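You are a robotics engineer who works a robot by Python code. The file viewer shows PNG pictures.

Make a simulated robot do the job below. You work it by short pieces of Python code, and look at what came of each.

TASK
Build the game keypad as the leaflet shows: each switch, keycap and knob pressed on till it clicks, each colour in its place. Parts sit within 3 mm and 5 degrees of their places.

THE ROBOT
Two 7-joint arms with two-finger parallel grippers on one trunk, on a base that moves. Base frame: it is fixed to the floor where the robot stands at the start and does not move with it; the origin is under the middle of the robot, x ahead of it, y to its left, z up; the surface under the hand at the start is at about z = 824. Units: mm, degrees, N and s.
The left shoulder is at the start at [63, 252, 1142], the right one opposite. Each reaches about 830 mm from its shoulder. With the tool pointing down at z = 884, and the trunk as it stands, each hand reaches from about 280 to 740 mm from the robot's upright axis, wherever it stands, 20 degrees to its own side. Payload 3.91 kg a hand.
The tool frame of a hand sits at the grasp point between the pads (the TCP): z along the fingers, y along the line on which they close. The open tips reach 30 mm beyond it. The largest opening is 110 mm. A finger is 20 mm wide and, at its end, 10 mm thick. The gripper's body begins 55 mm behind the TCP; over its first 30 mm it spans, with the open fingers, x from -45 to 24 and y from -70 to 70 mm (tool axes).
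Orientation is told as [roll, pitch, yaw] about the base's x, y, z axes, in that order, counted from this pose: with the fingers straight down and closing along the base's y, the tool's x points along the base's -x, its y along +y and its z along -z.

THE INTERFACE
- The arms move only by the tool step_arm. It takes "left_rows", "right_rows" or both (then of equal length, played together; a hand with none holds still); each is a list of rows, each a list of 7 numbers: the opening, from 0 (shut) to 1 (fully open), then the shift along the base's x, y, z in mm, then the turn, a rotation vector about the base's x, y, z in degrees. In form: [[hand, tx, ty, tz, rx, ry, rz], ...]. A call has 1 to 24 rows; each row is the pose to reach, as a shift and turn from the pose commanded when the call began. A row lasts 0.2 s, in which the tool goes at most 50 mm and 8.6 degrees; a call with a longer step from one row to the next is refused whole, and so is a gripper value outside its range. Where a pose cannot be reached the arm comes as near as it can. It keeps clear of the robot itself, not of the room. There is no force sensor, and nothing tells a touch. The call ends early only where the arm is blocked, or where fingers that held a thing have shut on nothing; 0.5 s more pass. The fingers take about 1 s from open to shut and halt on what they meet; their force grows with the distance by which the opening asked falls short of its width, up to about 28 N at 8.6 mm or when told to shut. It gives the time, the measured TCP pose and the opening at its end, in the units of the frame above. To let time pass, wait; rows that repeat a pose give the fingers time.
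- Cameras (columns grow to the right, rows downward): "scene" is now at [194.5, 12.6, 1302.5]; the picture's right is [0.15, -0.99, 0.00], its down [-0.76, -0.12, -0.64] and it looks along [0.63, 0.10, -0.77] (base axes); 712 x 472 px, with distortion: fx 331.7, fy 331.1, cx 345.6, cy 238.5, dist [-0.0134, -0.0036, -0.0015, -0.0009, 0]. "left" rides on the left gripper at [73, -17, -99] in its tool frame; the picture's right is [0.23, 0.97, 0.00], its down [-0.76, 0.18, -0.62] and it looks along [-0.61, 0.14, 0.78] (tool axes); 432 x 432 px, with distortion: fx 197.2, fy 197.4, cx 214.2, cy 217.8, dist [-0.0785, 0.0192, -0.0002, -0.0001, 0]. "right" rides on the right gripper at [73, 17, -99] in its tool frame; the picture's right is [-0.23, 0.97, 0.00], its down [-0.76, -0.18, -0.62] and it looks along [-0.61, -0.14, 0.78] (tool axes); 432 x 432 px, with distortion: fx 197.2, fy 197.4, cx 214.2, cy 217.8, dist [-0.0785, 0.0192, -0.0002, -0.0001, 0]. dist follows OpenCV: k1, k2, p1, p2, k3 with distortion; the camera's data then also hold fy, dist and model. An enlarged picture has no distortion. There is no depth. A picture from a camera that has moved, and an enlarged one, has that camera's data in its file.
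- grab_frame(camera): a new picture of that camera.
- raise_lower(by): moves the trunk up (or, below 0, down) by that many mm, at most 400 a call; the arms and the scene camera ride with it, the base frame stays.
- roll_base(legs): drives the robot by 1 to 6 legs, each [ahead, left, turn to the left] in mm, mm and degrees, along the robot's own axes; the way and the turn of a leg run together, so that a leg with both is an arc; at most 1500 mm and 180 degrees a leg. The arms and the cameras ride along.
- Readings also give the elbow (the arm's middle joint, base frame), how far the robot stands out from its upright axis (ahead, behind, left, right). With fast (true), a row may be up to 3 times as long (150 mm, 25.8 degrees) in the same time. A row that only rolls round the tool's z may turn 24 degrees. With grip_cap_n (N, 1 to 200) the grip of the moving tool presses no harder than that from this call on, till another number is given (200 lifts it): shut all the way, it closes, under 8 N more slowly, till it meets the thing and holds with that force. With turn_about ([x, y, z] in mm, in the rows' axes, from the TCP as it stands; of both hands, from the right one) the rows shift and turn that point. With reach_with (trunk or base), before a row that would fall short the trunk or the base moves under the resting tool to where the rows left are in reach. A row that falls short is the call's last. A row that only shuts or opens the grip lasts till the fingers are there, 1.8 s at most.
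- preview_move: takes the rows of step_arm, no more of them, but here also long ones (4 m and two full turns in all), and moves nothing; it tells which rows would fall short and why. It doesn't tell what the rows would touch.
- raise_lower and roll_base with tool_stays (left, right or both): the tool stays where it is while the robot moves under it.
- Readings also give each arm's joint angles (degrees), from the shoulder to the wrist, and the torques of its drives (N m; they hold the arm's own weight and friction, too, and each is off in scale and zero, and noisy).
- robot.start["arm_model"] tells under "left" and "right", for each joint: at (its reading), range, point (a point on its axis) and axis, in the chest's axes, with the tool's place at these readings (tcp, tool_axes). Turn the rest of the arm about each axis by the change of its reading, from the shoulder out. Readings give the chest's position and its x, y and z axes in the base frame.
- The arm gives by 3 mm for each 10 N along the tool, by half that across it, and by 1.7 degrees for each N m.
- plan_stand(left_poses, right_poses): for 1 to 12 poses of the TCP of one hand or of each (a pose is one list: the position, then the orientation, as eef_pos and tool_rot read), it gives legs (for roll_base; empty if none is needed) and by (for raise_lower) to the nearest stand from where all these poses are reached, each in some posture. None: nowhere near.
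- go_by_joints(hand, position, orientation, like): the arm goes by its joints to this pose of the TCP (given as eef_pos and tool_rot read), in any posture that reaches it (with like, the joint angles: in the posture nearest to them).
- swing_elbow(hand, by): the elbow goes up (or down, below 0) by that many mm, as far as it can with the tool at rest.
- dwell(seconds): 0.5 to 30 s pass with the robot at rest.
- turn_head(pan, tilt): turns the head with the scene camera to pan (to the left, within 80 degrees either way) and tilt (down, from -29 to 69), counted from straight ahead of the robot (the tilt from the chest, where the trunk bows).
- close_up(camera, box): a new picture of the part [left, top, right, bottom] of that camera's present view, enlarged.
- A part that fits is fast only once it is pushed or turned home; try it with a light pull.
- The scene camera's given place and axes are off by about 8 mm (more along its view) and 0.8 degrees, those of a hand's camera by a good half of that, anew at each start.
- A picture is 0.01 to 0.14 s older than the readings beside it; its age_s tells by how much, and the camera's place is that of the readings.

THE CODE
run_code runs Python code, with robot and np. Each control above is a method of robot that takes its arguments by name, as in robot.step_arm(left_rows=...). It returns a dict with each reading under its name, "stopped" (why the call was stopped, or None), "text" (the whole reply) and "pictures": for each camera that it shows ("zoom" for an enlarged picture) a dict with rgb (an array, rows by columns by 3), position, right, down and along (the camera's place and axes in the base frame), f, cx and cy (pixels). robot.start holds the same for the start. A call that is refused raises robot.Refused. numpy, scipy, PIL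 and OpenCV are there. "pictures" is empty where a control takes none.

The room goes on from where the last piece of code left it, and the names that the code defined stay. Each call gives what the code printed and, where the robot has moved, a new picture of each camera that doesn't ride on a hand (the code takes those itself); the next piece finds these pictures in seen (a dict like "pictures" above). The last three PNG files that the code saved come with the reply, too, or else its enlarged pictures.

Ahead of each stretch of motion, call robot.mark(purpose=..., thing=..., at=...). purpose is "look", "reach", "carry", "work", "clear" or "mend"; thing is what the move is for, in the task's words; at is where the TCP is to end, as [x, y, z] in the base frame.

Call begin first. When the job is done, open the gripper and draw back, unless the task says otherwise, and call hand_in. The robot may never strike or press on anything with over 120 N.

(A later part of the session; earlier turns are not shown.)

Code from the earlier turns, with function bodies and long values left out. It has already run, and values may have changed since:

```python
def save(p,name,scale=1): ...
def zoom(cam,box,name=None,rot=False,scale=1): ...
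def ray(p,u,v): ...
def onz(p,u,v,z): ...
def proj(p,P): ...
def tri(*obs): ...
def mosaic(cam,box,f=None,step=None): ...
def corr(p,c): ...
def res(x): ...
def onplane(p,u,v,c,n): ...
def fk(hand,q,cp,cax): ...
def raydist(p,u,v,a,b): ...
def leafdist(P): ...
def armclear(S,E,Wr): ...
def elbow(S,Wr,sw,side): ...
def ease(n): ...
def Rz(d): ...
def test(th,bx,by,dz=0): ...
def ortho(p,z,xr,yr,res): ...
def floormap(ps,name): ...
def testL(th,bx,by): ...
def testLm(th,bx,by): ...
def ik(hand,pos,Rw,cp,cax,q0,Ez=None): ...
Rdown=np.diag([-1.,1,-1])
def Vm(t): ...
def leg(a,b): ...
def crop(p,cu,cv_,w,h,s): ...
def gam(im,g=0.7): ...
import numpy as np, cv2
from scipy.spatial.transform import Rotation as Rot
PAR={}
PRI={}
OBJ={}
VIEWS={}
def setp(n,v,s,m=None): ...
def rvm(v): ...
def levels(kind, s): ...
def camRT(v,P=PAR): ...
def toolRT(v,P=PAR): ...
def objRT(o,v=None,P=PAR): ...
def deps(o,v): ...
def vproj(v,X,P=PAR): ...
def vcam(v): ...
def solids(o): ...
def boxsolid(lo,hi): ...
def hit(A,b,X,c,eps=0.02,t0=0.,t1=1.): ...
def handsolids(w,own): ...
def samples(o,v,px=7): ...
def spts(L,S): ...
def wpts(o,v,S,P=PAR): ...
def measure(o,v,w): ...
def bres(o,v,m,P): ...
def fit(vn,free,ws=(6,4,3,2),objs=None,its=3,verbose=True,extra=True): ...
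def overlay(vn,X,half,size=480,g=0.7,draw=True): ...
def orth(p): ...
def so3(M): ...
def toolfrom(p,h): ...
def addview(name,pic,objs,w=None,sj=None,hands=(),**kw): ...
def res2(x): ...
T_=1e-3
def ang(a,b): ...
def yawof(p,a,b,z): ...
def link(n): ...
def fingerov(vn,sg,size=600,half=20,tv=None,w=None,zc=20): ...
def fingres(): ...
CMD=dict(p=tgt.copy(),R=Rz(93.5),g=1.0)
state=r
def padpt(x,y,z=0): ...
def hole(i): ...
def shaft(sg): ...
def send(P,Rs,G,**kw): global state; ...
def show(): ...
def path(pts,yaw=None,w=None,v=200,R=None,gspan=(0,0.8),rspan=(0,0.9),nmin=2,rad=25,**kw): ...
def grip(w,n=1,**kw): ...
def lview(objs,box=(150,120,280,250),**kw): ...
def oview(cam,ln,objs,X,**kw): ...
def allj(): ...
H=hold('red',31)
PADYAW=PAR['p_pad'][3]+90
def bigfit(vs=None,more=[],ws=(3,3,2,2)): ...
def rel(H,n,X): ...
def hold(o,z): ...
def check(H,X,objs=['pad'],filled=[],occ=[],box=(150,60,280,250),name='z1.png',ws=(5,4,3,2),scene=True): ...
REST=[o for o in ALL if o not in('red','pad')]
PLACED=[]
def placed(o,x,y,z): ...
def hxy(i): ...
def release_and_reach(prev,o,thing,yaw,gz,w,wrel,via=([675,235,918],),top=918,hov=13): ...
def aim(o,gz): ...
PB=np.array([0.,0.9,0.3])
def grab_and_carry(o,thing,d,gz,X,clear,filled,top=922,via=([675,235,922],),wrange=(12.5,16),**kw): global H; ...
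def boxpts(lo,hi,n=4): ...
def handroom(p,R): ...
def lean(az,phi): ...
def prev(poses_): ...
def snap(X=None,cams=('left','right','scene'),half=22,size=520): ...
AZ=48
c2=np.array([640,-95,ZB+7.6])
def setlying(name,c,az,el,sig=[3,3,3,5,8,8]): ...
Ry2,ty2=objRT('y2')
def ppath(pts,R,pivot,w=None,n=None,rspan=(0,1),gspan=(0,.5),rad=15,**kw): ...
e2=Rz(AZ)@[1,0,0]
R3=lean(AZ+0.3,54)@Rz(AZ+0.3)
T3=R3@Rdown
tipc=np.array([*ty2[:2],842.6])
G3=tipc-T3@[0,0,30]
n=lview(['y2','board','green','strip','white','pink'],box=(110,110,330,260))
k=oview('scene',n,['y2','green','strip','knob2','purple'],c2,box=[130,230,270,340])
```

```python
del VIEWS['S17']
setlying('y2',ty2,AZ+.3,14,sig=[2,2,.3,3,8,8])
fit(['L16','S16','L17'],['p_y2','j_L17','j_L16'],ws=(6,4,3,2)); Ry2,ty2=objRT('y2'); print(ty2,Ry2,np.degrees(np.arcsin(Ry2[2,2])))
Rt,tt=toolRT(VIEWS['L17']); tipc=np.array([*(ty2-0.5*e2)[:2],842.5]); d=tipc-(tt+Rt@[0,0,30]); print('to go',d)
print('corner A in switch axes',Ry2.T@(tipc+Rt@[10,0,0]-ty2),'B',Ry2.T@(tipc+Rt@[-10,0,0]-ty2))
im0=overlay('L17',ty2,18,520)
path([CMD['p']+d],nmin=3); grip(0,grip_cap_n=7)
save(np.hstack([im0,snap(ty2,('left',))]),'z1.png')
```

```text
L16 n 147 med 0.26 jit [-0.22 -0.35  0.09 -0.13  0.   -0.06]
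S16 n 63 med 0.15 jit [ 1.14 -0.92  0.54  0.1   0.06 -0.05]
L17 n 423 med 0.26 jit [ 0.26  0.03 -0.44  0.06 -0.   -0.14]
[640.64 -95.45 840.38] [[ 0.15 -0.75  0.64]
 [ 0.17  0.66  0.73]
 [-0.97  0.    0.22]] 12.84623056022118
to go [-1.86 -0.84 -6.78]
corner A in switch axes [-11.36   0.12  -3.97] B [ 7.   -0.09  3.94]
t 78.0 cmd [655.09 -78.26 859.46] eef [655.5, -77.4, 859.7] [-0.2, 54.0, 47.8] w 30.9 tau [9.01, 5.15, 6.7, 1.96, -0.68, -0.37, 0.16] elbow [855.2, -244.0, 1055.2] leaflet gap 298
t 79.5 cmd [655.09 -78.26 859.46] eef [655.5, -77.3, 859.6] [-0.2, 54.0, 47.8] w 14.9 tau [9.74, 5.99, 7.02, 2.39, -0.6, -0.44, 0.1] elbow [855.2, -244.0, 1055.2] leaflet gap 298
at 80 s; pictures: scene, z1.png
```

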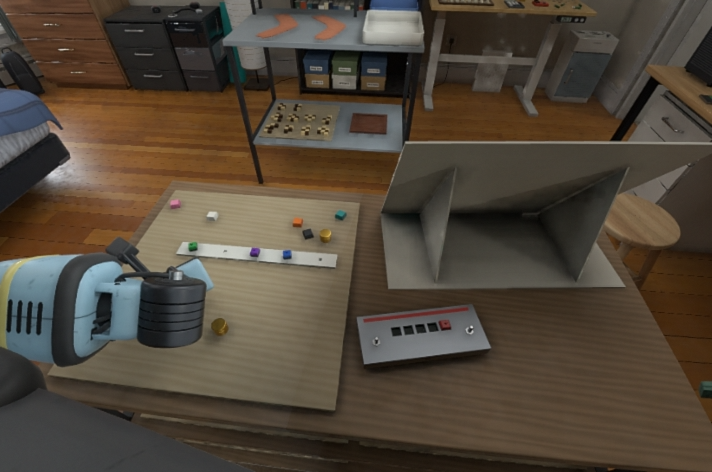

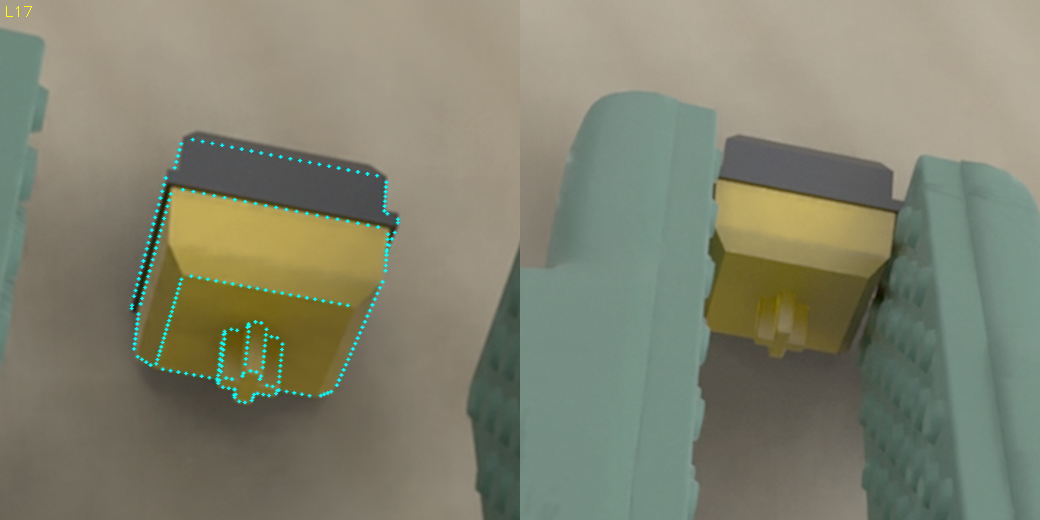

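```python
Gt=tt+d; pt=Rt.T@(ty2-Gt); Rpt=Rt.T@Ry2; print(pt,PAR['p_red'],objRT('red')[1])
R4=lean(93.4,54-77.2)@Rz(93.4); T4=R4@Rdown; print((T4@Rpt)[:,2])
home=objRT('red')[1]; print(prev([(home+[0,0,60],Rz(80)),(home-T4@pt,R4)]),handroom(home-T4@pt,R4))
robot.mark(purpose='mend',thing='yellow switch',at=(home-T4@pt).tolist())
ppath([ty2+[0,0,35],home+[0,0,32],home+[0,0,11]],R4,pt,rspan=(0.12,0.92),rad=20)
OBJ['y3']=dict(kind='sw'); setp('p_y3',[*(home+[0,0,11]),3.4,0,0],[3,3,3,3,5,5])
n=lview(['y3','strip','green','purple','blue'],box=(150,0,280,260))
k=oview('scene',n,['y3','green','strip','purple','white'],home); VIEWS[k]['hands'][0]=(*VIEWS[k]['hands'][0][:3],True)
fit([n],['j_'+n],objs=REST,ws=(16,10,6,4,3)); fit([k],['j_'+k],objs=REST,ws=(8,5,3,2))
Rt,tt=toolRT(VIEWS[n]); PAR['p_y3'][:3]=tt+Rt@pt; PRI['p_y3'][0][:3]=tt+Rt@pt; PRI['p_y3'][1][:3]=0.7
fit([n,k],['p_y3'],ws=(8,6,4,3,2)); print(PAR['p_y3'],tt+Rt@pt)
def marks(im,vn,X,half,P,col=(255,0,0)):
    v=VIEWS[vn]; size=im.shape[0]; c=vproj(v,X)[0]; R,t=camRT(v); s=size/(2*half*v['pic']['f']/((np.array(X)-t)@R[:,2]))
    for p in (vproj(v,np.array(P))-c)*s+size/2: cv2.circle(im,(int(p[0]*16),int(p[1]*16)),36,col,-1,cv2.LINE_AA,4)
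    return im
hc=np.array([*home[:2],PAR['p_strip'][2]]); hp=[hc+Rz(3.36)@[a,b,0] for a in(-2.7,2.7) for b in(-2.7,2.7)]
save(np.hstack([marks(overlay(v,home+[0,0,5],22,600),v,home+[0,0,5],22,hp) for v in(n,k)]),'z1.png')
```

```text
[-2.01  0.   30.85] [563.14 -20.37   0.     3.42   0.     0.  ] [563.14 -20.37 842.96]
[-0.01  0.    1.  ]
every row is in reach (np.float64(284.6383435643434), np.float64(896.9151057407362))
t 83.5 cmd [563.97 -34.34 881.53] eef [565.3, -34.6, 881.6] [0.1, -23.3, 93.2] w 14.9 tau [12.59, 6.91, 9.38, 0.87, 0.23, 0.18, 0.09] elbow [847.6, -244.5, 1068.4] leaflet gap 345
L18 n 464 med 0.27 jit [-1.03 -0.16 -0.49 -0.02  0.08  0.08]
S18 n 149 med 0.14 jit [-0.29  0.03  0.4   0.02 -0.04  0.03]
L18 n 155 med 0.17 jit [-1.03 -0.16 -0.49 -0.02  0.08  0.08]
S18 n 29 med 0.13 jit [-0.29  0.03  0.4   0.02 -0.04  0.03]
[564.14 -21.62 854.21   4.09  -0.05   0.07] [564.01 -19.9  854.06]
at 84 s; pictures: scene, z1.png
```

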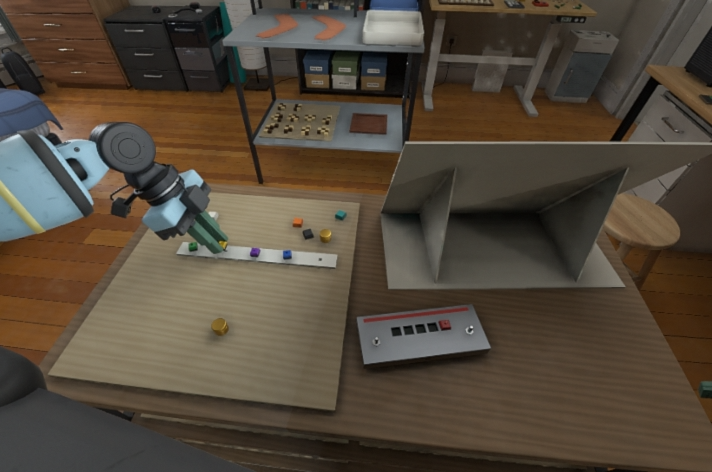

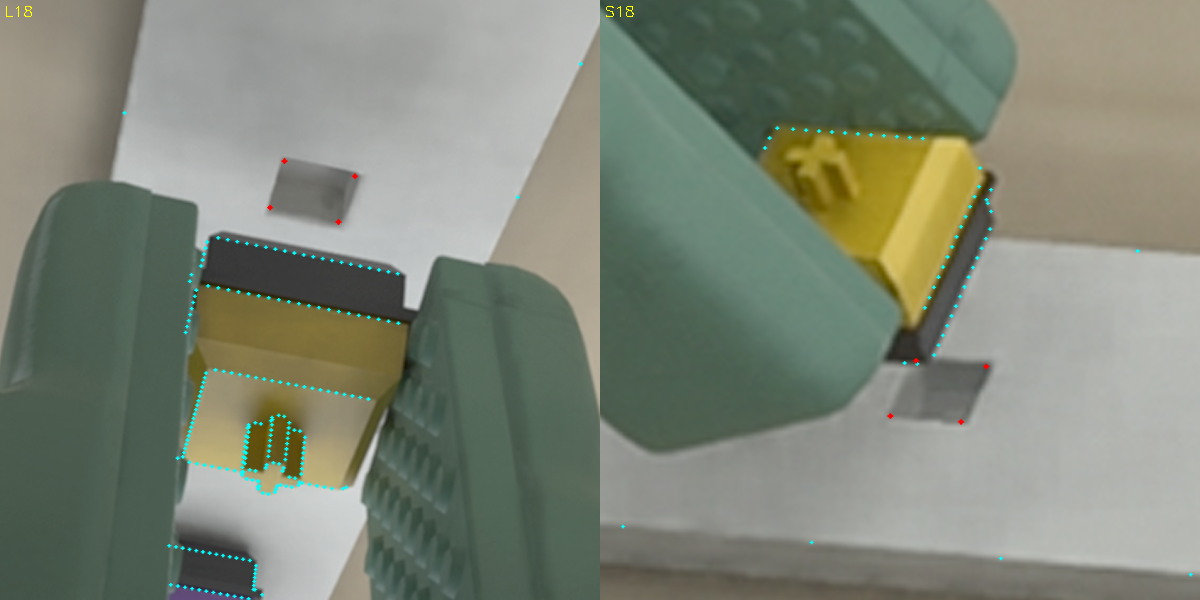

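```python
d=home-PAR['p_y3'][:3]+[0,0.1,0.1]; p=CMD['p']
path([p+[d[0],d[1],-5],p+d],nmin=5,rad=3)
for v in('L18','S18'): VIEWS[v]['objs'].remove('y3')
def seey3():
    setp('p_y3',[*home,3.8,0,0],[1,1,1,3,5,5])
    n=lview(['y3','strip','green','purple','blue'],box=(150,0,280,260))
    k=oview('scene',n,['y3','green','strip','purple','white'],home); VIEWS[k]['hands'][0]=(*VIEWS[k]['hands'][0][:3],True)
    fit([n],['j_'+n],objs=REST,ws=(16,10,6,4,3)); fit([k],['j_'+k],objs=REST,ws=(8,5,3,2))
    fit([n,k],['p_y3'],ws=(10,8,6,4,3,2)); print(PAR['p_y3'],PAR['p_y3'][:3]-home)
    save(np.hstack([overlay(v,home,22,600) for v in(n,k)]),'z1.png')
    for v in(n,k): VIEWS[v]['objs'].remove('y3')
    return n
n=seey3()
```

```text
t 84.8 cmd [562.98 -32.99 870.37] eef [564.0, -33.5, 872.2] [0.3, -23.2, 93.2] w 14.9 tau [12.51, 6.92, 9.19, 0.72, 0.25, 0.18, 0.07] elbow [844.4, -243.0, 1062.5] leaflet gap 343
L19 n 395 med 0.39 jit [-0.52 -0.7  -0.32 -0.08  0.01  0.1 ]
S19 n 130 med 0.15 jit [-0.43  0.07 -0.08  0.01 -0.01  0.04]
L19 n 154 med 0.21 jit [-0.52 -0.7  -0.32 -0.08  0.01  0.1 ]
S19 n 27 med 0.11 jit [-0.43  0.07 -0.08  0.01 -0.01  0.04]
[562.72 -19.62 842.95   4.15  -0.04   0.1 ] [-0.42  0.75 -0.01]
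at 85 s; pictures: scene, z1.png
```

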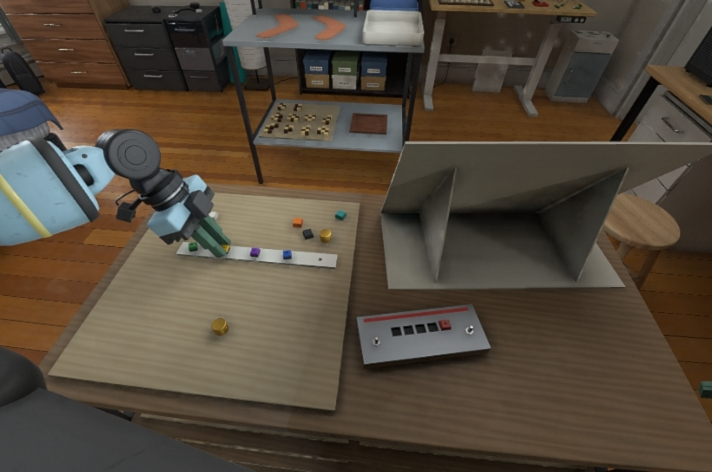

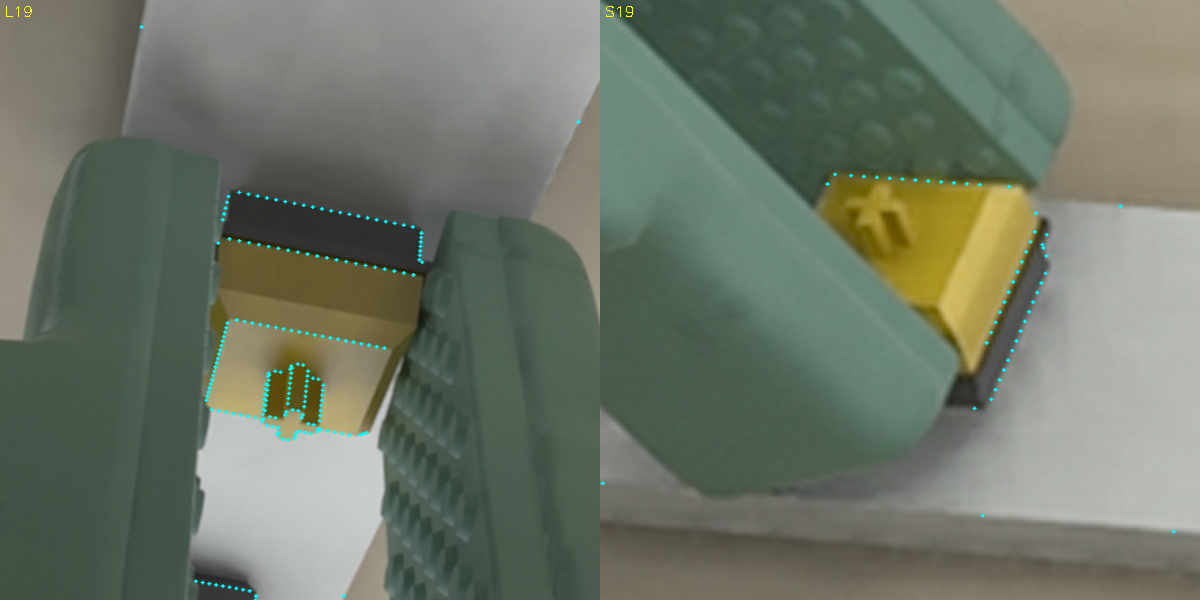

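```python
grip(28)
ppath([PAR['p_y3'][:3]+[-0.3,0,5]],Rz(94.0),[0,0,30],n=6)
OBJ['yellow2']=dict(kind='sw',on='strip'); setp('p_yellow2',[*PAR['p_y3'][:2],0,4.1,0,0],[2,2,T_,5,T_,T_]); REST.append('yellow2')
def aim(o,gz,box=(110,30,330,270),name='z1.png'):
    n=lview(REST,box=box); fit([n],['j_'+n],ws=(20,12,8,4,3),verbose=False); fit([n],['j_'+n]+(['p_'+o] if o=='yellow2' else []),ws=(3,2))
    Rt,tt=toolRT(VIEWS[n]); d=objRT(o)[1]-(tt+Rt@[0,0,gz]); e=Rot.from_matrix(Rt@Rdown).as_euler('xyz',degrees=True)
    print('to go',d,'tool rot',e,'part yaw',PAR['p_'+o][3],'bias',tt-CMD['p'])
    save(np.hstack([overlay(n,objRT(o)[1]+[0,0,4],20,500),overlay(n,objRT(o)[1]+[0,0,4],70,500)]),name); return d
d=aim('yellow2',29.8)
assert np.linalg.norm(d[:2])<3 and -8<d[2]<-3
path([CMD['p']+d],nmin=2)
d=aim('yellow2',29.8,box=(150,30,280,250))
```

```text
t 85.3 cmd [562.98 -32.99 870.37] eef [564.1, -33.4, 872.0] [0.3, -23.2, 93.2] w 27.9 tau [12.72, 7.33, 9.32, 1.01, 0.36, 0.11, 0.12] elbow [844.4, -243.0, 1062.5] leaflet gap 343
t 86.9 cmd [562.42 -19.62 877.95] eef [564.1, -20.1, 880.0] [0.0, 0.2, 93.6] w 27.9 tau [14.63, 4.49, 8.8, 0.92, -0.03, -0.09, 0.12] elbow [802.8, -210.8, 1068.1] leaflet gap 255
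L20 n 696 med 0.30 jit [ 0.13  0.15  0.4  -0.06 -0.01  0.03]
to go [-0.35 -0.35 -6.23] tool rot [-0.    0.22 93.71] part yaw 3.8325301394229947 bias [0.74 0.43 1.04]
t 87.6 cmd [562.07 -19.97 871.72] eef [563.1, -19.0, 871.7] [0.0, 0.1, 93.6] w 27.9 tau [13.98, 4.28, 8.46, 0.92, 0.04, -0.09, 0.1] elbow [804.2, -212.7, 1063.7] leaflet gap 255
L21 n 648 med 0.28 jit [-0.48  0.09 -0.73 -0.09 -0.02  0.01]
to go [ 0.68 -0.12  1.4 ] tool rot [ 0.    0.18 93.75] part yaw 3.8687977385937127 bias [ 0.08  0.54 -0.36]
at 88 s; pictures: scene, z1.png
```

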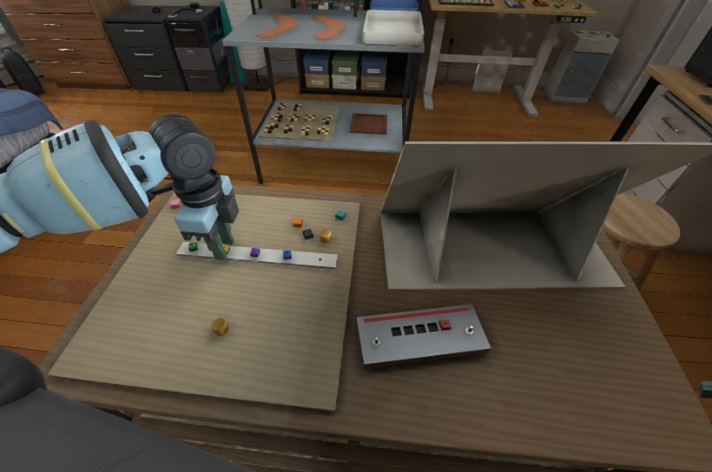

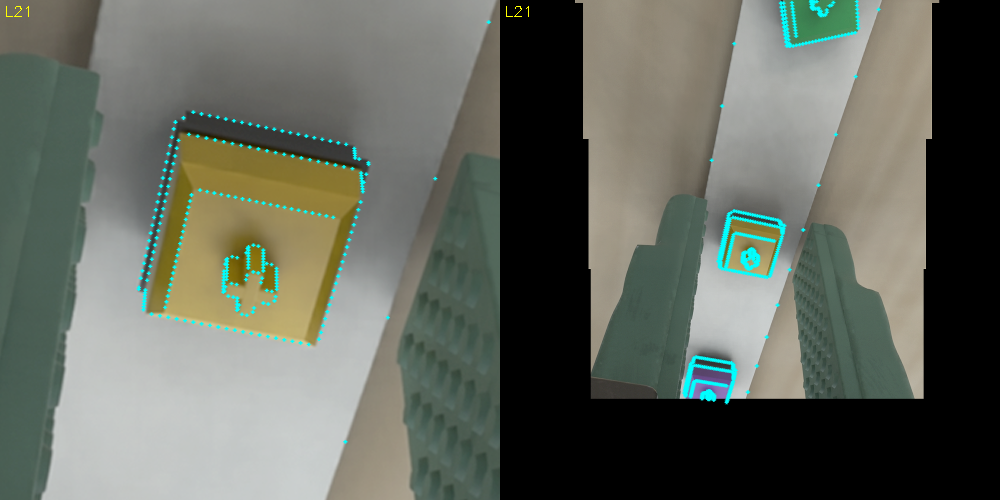

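```python
path([CMD['p']+[0.5,0,1.1]],nmin=1)
d=aim('yellow2',29.8,box=(150,30,280,250))
if abs(d[2])<0.7:
    grip(0,grip_cap_n=7); save(snap(None,('left','scene')),'z2.png')
```

```text
t 88.2 cmd [562.57 -19.97 872.82] eef [563.2, -21.0, 873.3] [0.0, 0.1, 93.6] w 27.9 tau [15.11, 4.44, 9.27, 0.72, 0.03, -0.15, 0.06] elbow [805.8, -213.7, 1061.5] leaflet gap 255
L22 n 645 med 0.34 jit [-0.08  0.29 -0.28 -0.03  0.01 -0.02]
to go [-0.19 -0.31 -0.05] tool rot [ 0.    0.18 93.72] part yaw 3.890219631787486 bias [ 0.45  0.72 -0.  ]
t 89.6 cmd [562.57 -19.97 872.82] eef [563.1, -20.9, 873.3] [0.0, 0.1, 93.6] w 15.0 tau [14.56, 4.4, 8.93, 0.96, 0.04, -0.02, 0.04] elbow [804.8, -213.4, 1063.1] leaflet gap 255
at 90 s; pictures: scene, z1.png, z2.png
```

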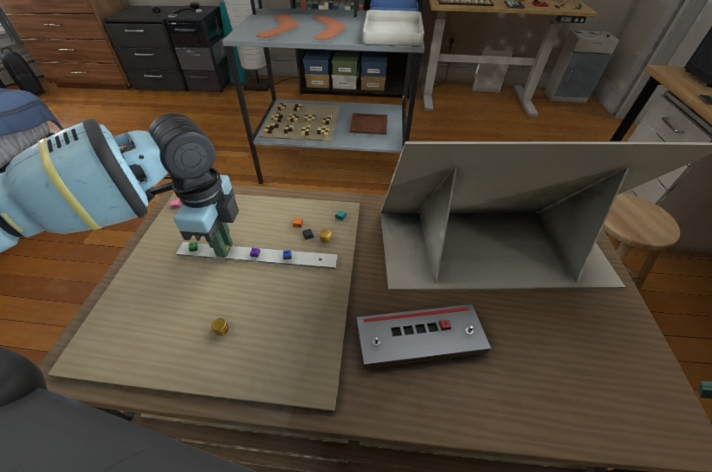

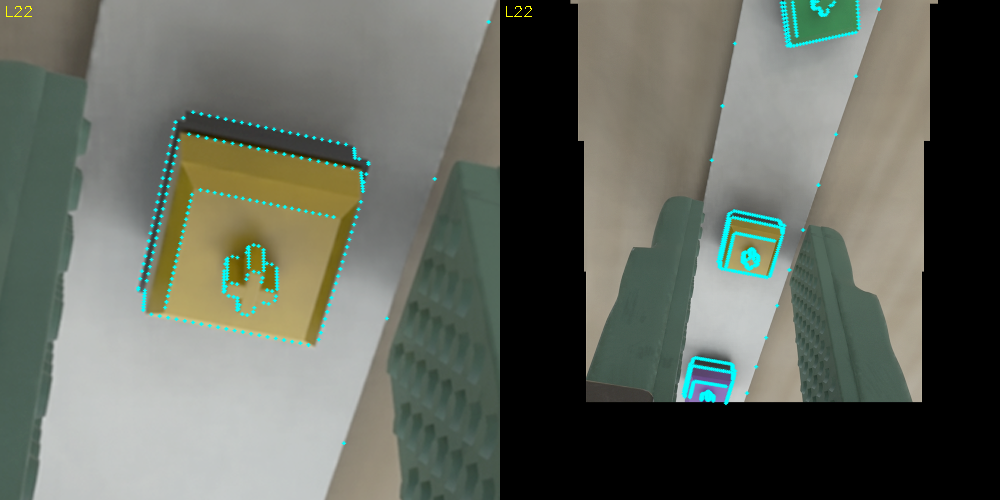

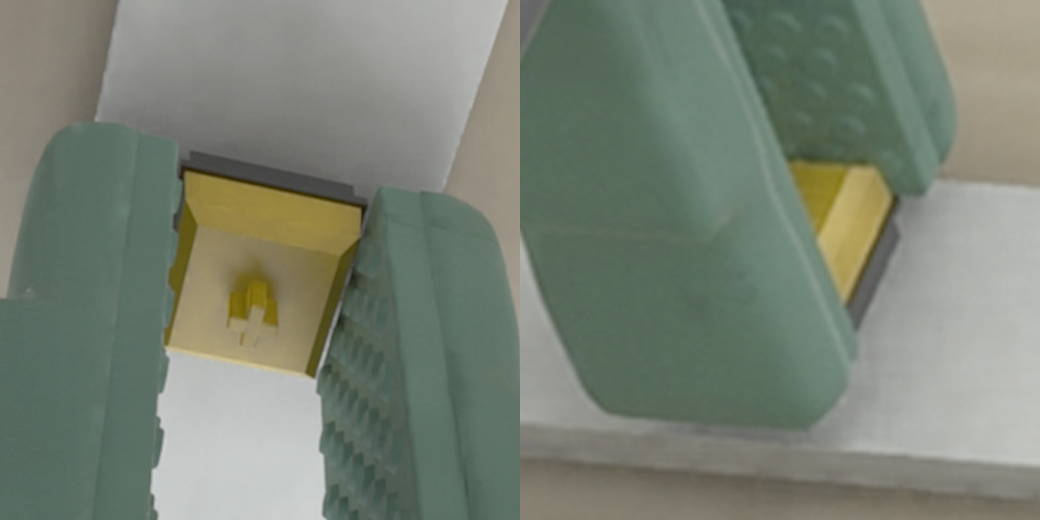

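```python
def carry(o,thing,gz,X,clear,filled,top=915,via=([675,235,915],),test=True,v=200,**kw):
    global H
    robot.mark(purpose='carry',thing=thing,at=(X+[0,0,gz]).tolist())
    w0=state['left_width']
    if test:
        path([CMD['p']+[0,0,3]],nmin=2); assert abs(state['left_width']-w0)<0.4,'grip changed'
    if o in REST: REST.remove(o)
    H=hold(o,gz)
    p=CMD['p']; t=X+[0,0,gz+clear]-PB
    path([[p[0],p[1],top],*via,[t[0],t[1],top],t],yaw=PADYAW,rspan=(0.2,0.85),rad=60,v=v)
    return check(H,X,objs=['pad']+PLACED,filled=filled,ws=(9,6,4,3),**kw)
n=carry('yellow2','yellow switch',30,hole(1),12,[0])
```

```text
t 90.3 cmd [562.57 -19.97 875.82] eef [562.6, -19.2, 874.9] [0.0, 0.1, 93.6] w 15.0 tau [15.05, 5.34, 9.13, 1.25, 0.1, -0.15, 0.15] elbow [806.6, -211.3, 1062.7] leaflet gap 255
t 94.2 cmd [659.95 359.89 885.33] eef [661.5, 361.5, 884.9] [-0.3, -0.1, 106.4] w 15.0 tau [16.73, -2.23, 8.48, 1.78, -0.06, -0.01, 0.05] elbow [699.7, 58.7, 1040.0] leaflet gap 70
L23 n 538 med 0.22 jit [-0.56  0.11 -0.04  0.07 -0.03 -0.02]
R23 n 184 med 0.21 jit [ 1.53  0.26  1.09  0.    0.06 -0.01]
in hand [  0.44  -0.08  30.07  -0.19 180.     0.12] rel (array([ 2.11,  0.26, 11.05]), np.float64(-0.2937824957451909), array([-0.26, -0.02]))
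at 94 s; pictures: scene, z1.png
```

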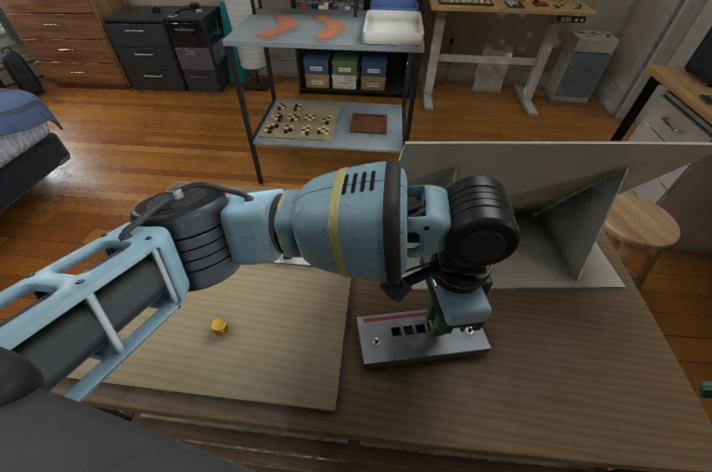

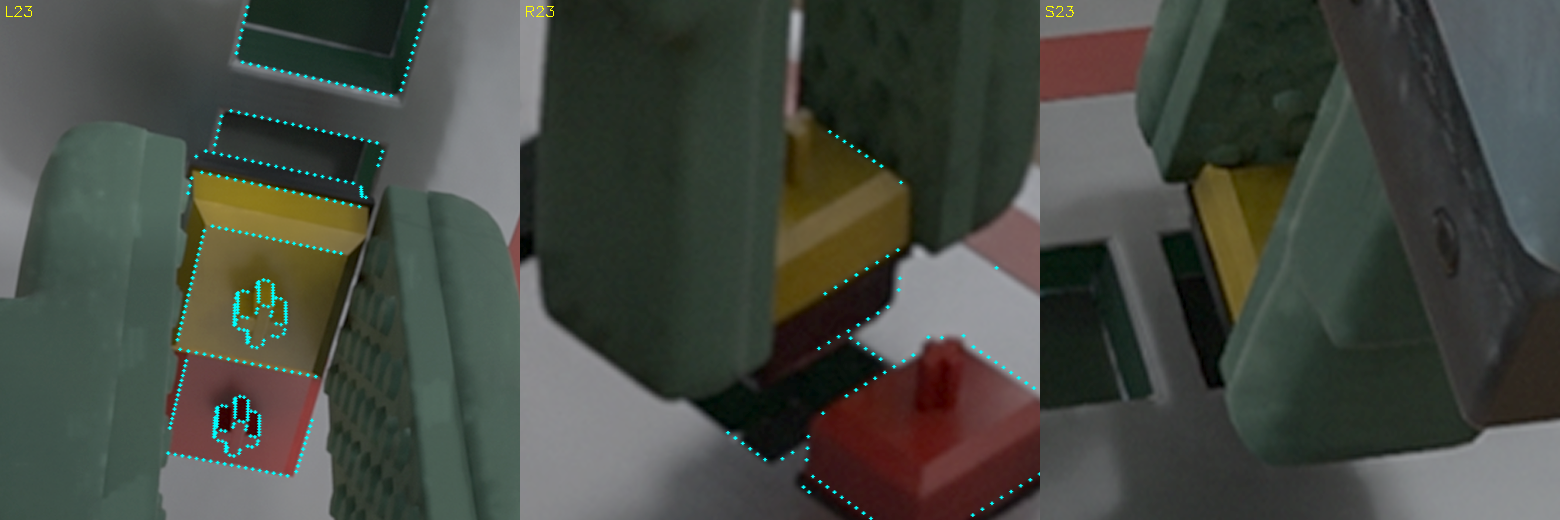

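```python
def approach(n,X,zrel,gain=1.0,dyaw=True):
    e,yw,_=rel(H,n,X); d=objRT('pad')[0]@np.array([-e[0]*gain,-e[1]*gain,zrel-e[2]]); p=CMD['p']
    pts=[p+d] if abs(d[2])<4.5 else [p+[d[0],d[1],-1.5],p+d]
    return path(pts,nmin=3 if len(pts)==1 else 4,rad=1)
approach(n,hole(1),7.8,gain=0.8)
n=check(H,hole(1),objs=['pad']+PLACED,filled=[0],scene=False)
if np.linalg.norm(rel(H,n,hole(1))[0][:2])<0.9:
    approach(n,hole(1),0.3)
    n=check(H,hole(1),objs=['pad']+PLACED,filled=[0,1],name='z2.png')
```

```text
t 95.1 cmd [658.39 359.22 882.08] eef [659.7, 359.3, 882.6] [-0.3, -0.1, 106.4] w 15.0 tau [16.84, -1.68, 8.41, 1.72, 0.03, -0.03, 0.07] elbow [702.2, 53.8, 1041.3] leaflet gap 68
L24 n 540 med 0.24 jit [ 0.14  0.57 -0.14 -0.08 -0.21  0.06]
R24 n 184 med 0.23 jit [ 1.64  0.5   1.06 -0.    0.09 -0.02]
in hand [  0.42  -0.17  30.13  -0.37 180.02   0.24] rel (array([-0.78, -1.08,  8.21]), np.float64(-0.49254680353720914), array([-0.4 ,  0.09]))
at 95 s; pictures: scene, z1.png
```

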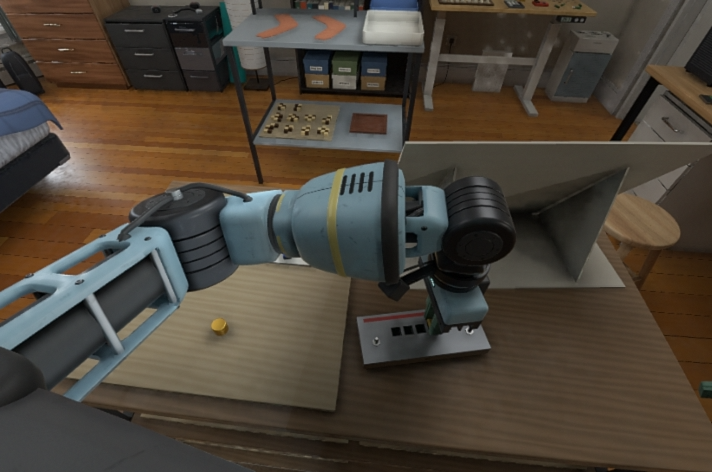

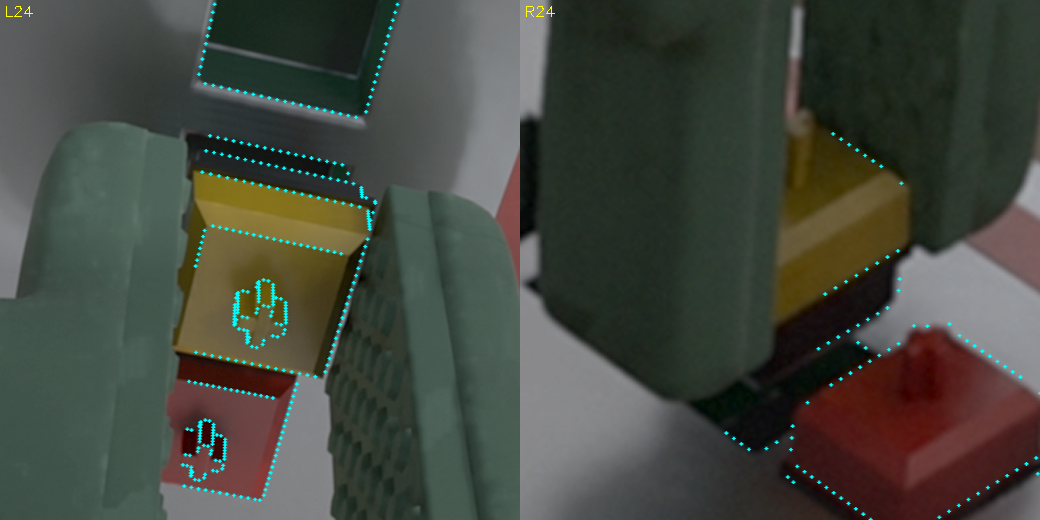

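```python
for vn,v in VIEWS.items():
    if v['cam']=='left' and 'cmd' in v: print(vn,'true-cmd',toolRT(v)[1]-v['cmd'],'cam-cmd',v['piv']-v['cmd'],'eef-cmd',np.array(v['st']['left_eef_pos'])-v['cmd'])
approach(n,hole(1),0.5,gain=0.65)
n=check(H,hole(1),objs=['pad']+PLACED,filled=[0,1],name='z2.png')
```

```text
L7 true-cmd [ 0.11  0.89 -0.71] cam-cmd [ 0.38  0.56 -0.19] eef-cmd [ 0.32  0.18 -0.44]
L8 true-cmd [-0.37  0.76 -0.31] cam-cmd [-0.34  0.44 -0.61] eef-cmd [ 0.67 -0.09 -0.24]
L9 true-cmd [-0.4   0.66  0.38] cam-cmd [0.1  0.06 0.2 ] eef-cmd [-1.02 -0.13  0.4 ]
L10 true-cmd [-0.27  0.65  3.75] cam-cmd [-0.49  0.58  2.88] eef-cmd [ 0.34 -0.15  3.95]
L11 true-cmd [-0.13  0.69  9.61] cam-cmd [-0.25  0.78 10.13] eef-cmd [ 0.34 -0.15  9.75]
L12 true-cmd [-0.45  0.98 -3.4 ] cam-cmd [-0.53  1.39 -2.06] eef-cmd [-0.26  1.25 -2.85]
L13 true-cmd [-0.49  0.11  0.3 ] cam-cmd [-0.3   0.19  0.68] eef-cmd [-1.1  -0.35  0.94]
L14 true-cmd [1.75 1.32 1.38] cam-cmd [-0.67  1.58 -0.03] eef-cmd [-0.03  0.22  0.67]
L15 true-cmd [2.42 1.37 0.27] cam-cmd [ 2.    1.54 -0.39] eef-cmd [2.36 1.46 0.4 ]
L16 true-cmd [ 0.97 -0.3  -0.55] cam-cmd [ 1.19  0.05 -0.64] eef-cmd [ 0.36  0.26 -0.6 ]
L17 true-cmd [1.39 0.47 0.74] cam-cmd [1.14 0.43 1.18] eef-cmd [ 1.95 -0.18  0.97]
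L18 true-cmd [0.96 0.43 0.08] cam-cmd [1.99 0.59 0.57] eef-cmd [ 1.33 -0.26  0.07]
L19 true-cmd [0.57 1.03 0.03] cam-cmd [1.09 1.74 0.35] eef-cmd [ 1.02 -0.51  1.83]
L20 true-cmd [0.74 0.43 1.04] cam-cmd [0.61 0.28 0.64] eef-cmd [ 1.68 -0.48  2.05]
L21 true-cmd [ 0.08  0.54 -0.36] cam-cmd [0.56 0.45 0.38] eef-cmd [ 1.03  0.97 -0.02]
L22 true-cmd [ 0.45  0.72 -0.  ] cam-cmd [0.53 0.44 0.28] eef-cmd [ 0.63 -1.03  0.48]
L23 true-cmd [ 1.62  2.09 -0.58] cam-cmd [ 2.18  1.97 -0.54] eef-cmd [ 1.55  1.61 -0.43]
L24 true-cmd [ 0.64  0.66 -0.12] cam-cmd [0.5  0.09 0.02] eef-cmd [1.31 0.08 0.52]
t 96.2 cmd [658.68 360.04 874.38] eef [658.8, 360.4, 874.2] [-0.3, -0.1, 106.4] w 15.0 tau [17.21, -1.71, 8.14, 1.87, 0.04, -0.03, 0.14] elbow [703.0, 55.5, 1037.1] leaflet gap 70
L25 n 536 med 0.20 jit [ 0.06 -0.4   0.85 -0.06 -0.09  0.04]
R25 n 137 med 0.19 jit [ 1.62  0.52  1.1  -0.01  0.09 -0.02]
in hand [  1.02  -0.23  28.32  -0.01 180.     0.01] rel (array([-0.03, -0.44,  2.61]), np.float64(-0.007045791146353508), array([-0.33, -0.06]))
at 96 s; pictures: scene, z2.png
```

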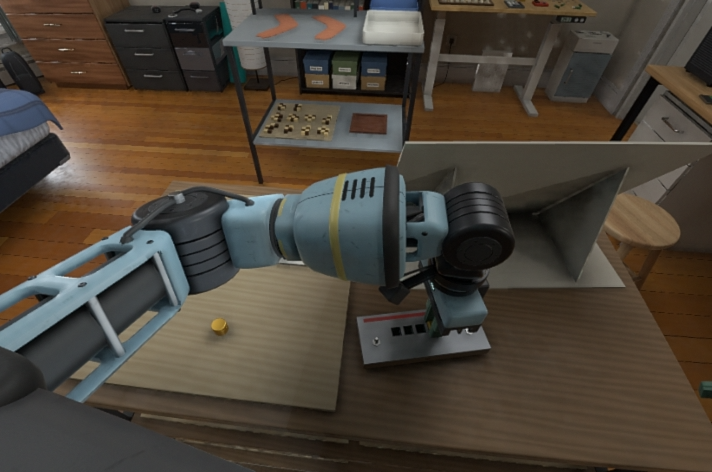

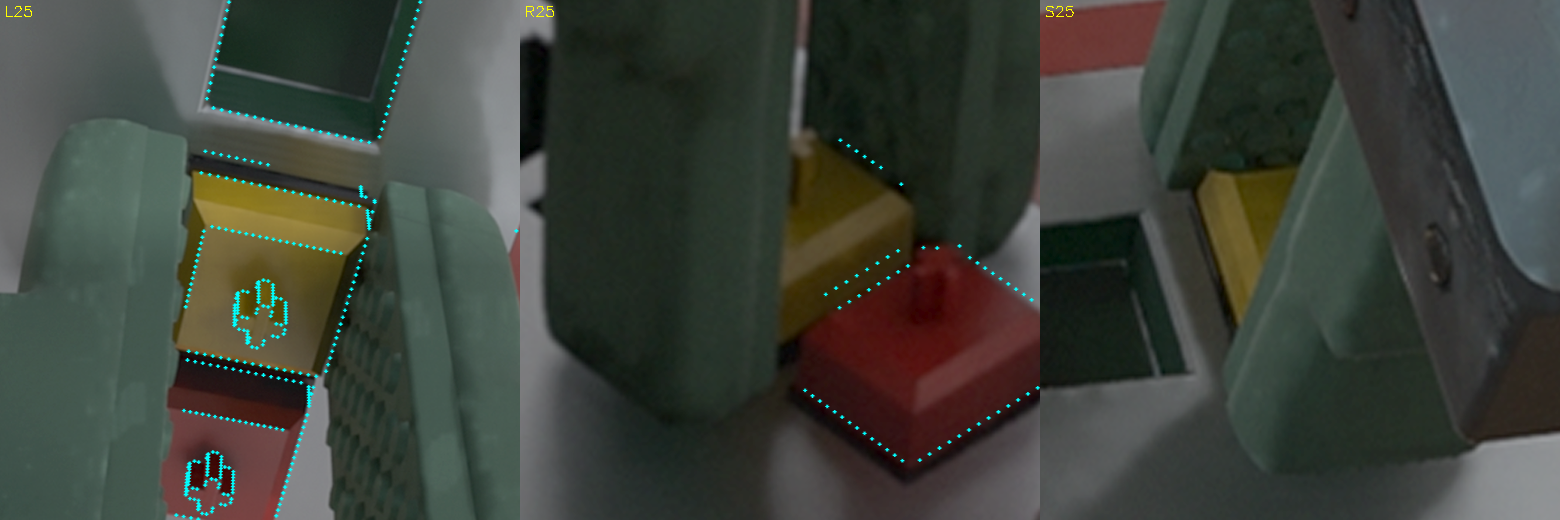

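```python
def level(X,filled,name=None):
    """height of the tool over X and the held part's place in the hand, its depth kept as measured before"""
    n=lview([H,'pad']+PLACED,box=(150,60,280,250),filled=filled); fit([n],['j_'+n],objs=['pad']+PLACED,ws=(20,12,7,4,3),verbose=False)
    PRI['j_'+n][1][:]=[3,3,3,.6,.6,.6]; fit([n],['j_'+n],objs=['pad']+PLACED,ws=(3,2),verbose=False)
    Rt,tt=toolRT(VIEWS[n]); Rp=objRT('pad')[0]
    OBJ['tmp']=dict(kind=OBJ[H]['kind'],par='pad'); e=Rp.T@(X-objRT('pad')[1]); z=(Rp.T@(objRT(H,VIEWS[n])[1]-objRT('pad')[1]))[2]
    setp('p_tmp',[e[0],e[1],z,0,0,0],[.3,T_,3,.5 if OBJ[H]['kind']!='knob' else T_,T_,T_]); VIEWS[n]['objs'][0]='tmp'; fit([n],['p_tmp'],objs=['tmp'],ws=(7,5,3,2),verbose=False)
    print(n,'tool over seat',Rp.T@(tt-X),'part height if centred %.2f'%PAR['p_tmp'][2],'view tilt',PAR['j_'+n][3:5])
    c=objRT('tmp')[1]; im=np.hstack([overlay(n,c,22,440),snap(c,('right','scene'),22,440)]); VIEWS[n]['objs'].pop(0)
    return im
def press_pull(thing,X,filled,down=8.5,up=3.0,cap=200):
    p=CMD['p'].copy(); robot.mark(purpose='work',thing=thing,at=p.tolist())
    path([p-[0,0,down]],nmin=4,grip_cap_n=cap); a=level(X,filled)
    path([p+[0,0,up]],nmin=3); b=level(X,filled)
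    save(np.vstack([a,b]),'z1.png')
PAR['p_'+H][:3]=[0.4,-0.15,30.1]
press_pull('yellow switch',hole(1),[0,1])
```

```text
t 97.1 cmd [658.68 360.04 865.88] eef [659.5, 360.7, 874.7] [0.0, -0.1, 106.4] w 14.6 tau [11.29, -1.2, 3.82, -0.16, -0.15, 0.31, 0.04] elbow [703.0, 55.5, 1037.1] leaflet gap 71
L26 tool over seat [-0.57  0.29 30.43] part height if centred 1.38 view tilt [ 0.12 -0.26]
t 98.0 cmd [658.68 360.04 877.38] eef [658.8, 360.4, 876.7] [-0.2, -0.1, 106.3] w 14.6 tau [17.56, -1.52, 8.96, 1.64, 0.11, -0.1, 0.13] elbow [699.8, 54.7, 1040.5] leaflet gap 68
L27 tool over seat [-1.54  0.51 34.19] part height if centred 5.41 view tilt [-0.03 -0.42]
at 98 s; pictures: scene, z1.png
```

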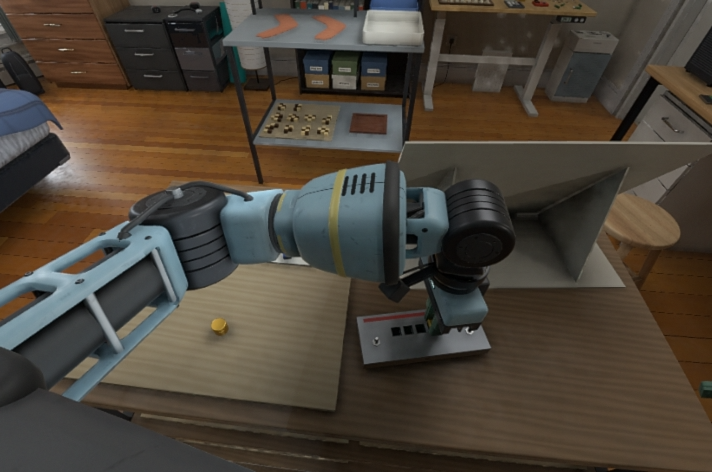

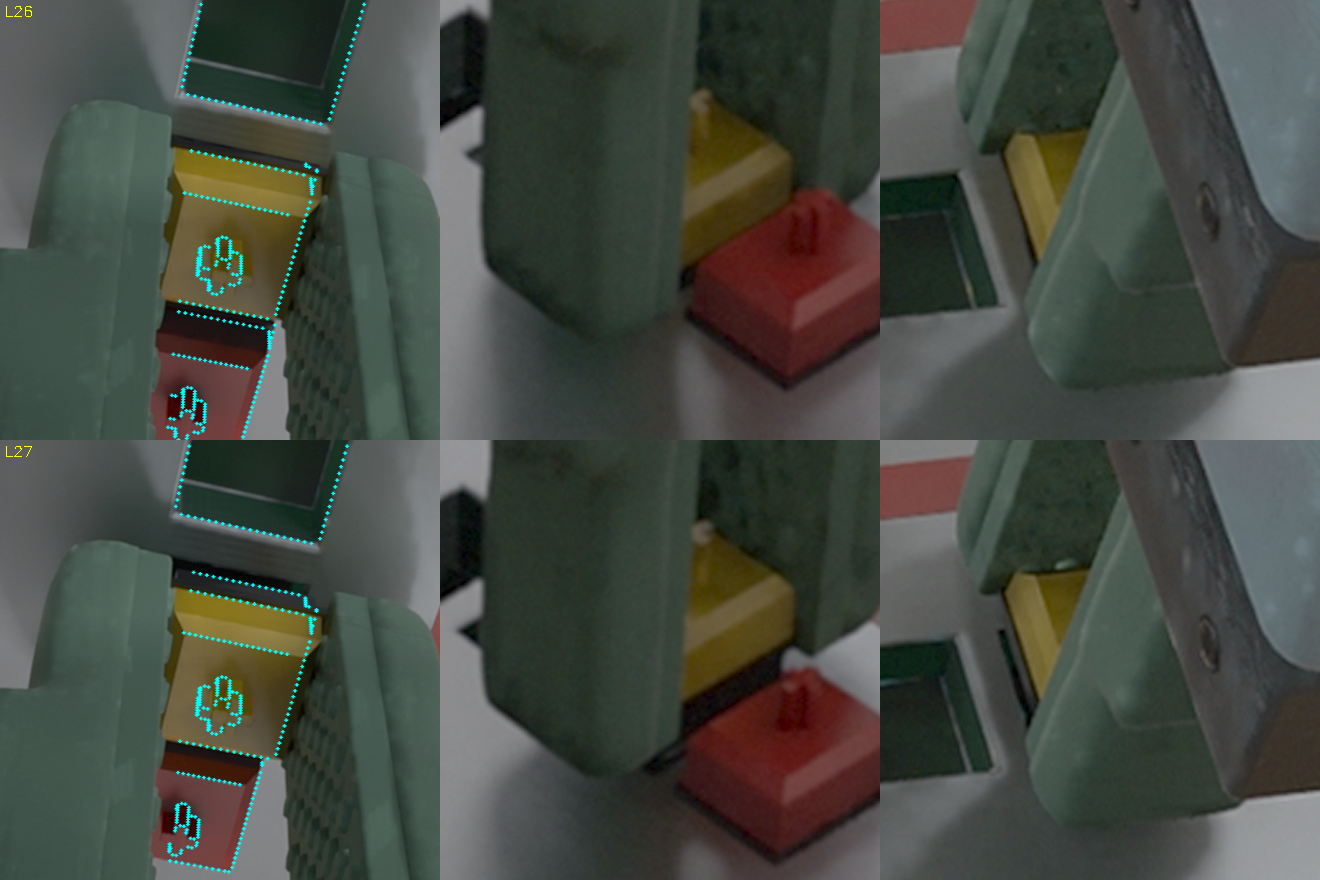

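```python
n=check(H,hole(1),objs=['pad']+PLACED,filled=[0,1],name='z2.png',ws=(7,5,4,3))
Rt,tt=toolRT(VIEWS[n]); print(objRT('pad')[0].T@(tt-hole(1)))
for v in('L26','L27'):
    PRI['j_'+v][1][:]=[1,1,1,.1,.1,.1]; PAR['j_'+v][:]=0; fit([v],['j_'+v],ws=(16,10,6,3,2)); print(objRT('pad')[0].T@(toolRT(VIEWS[v])[1]-hole(1)),rel(H,v,hole(1)))
def tcrop(v,half=13,size=500): Rt,tt=toolRT(VIEWS[v]); return overlay(v,tt+Rt@[0,0,29],half,size,draw=False)
save(np.hstack([tcrop(v) for v in('L24','L25','L26')]),'z1.png')
```

```text
L28 n 495 med 0.30 jit [ 0.73  0.3   0.32 -0.04 -0.19 -0.03]
R28 n 159 med 0.19 jit [ 1.71 -0.48 -0.63  0.01  0.01 -0.05]
in hand [  0.33  -0.04  29.11   0.35 180.01  -0.22] rel (array([-1.25,  0.16,  5.05]), np.float64(0.47155811592689645), array([-0.26,  0.02]))
[-1.41  0.5  34.16]
L26 n 358 med 0.22 jit [ 0.27  1.05 -0.11  0.08 -0.13  0.02]
[-0.5   0.29 30.42] (array([-0.44,  0.  ,  1.31]), np.float64(0.544614995482064), array([-0.05, -0.06]))
L27 n 350 med 0.23 jit [ 0.73  0.3   0.33 -0.04 -0.2  -0.02]
[-1.41  0.49 34.17] (array([-1.25,  0.16,  5.06]), np.float64(0.47324467578695817), array([-0.26,  0.03]))
at 98 s; pictures: z2.png, z1.png
```

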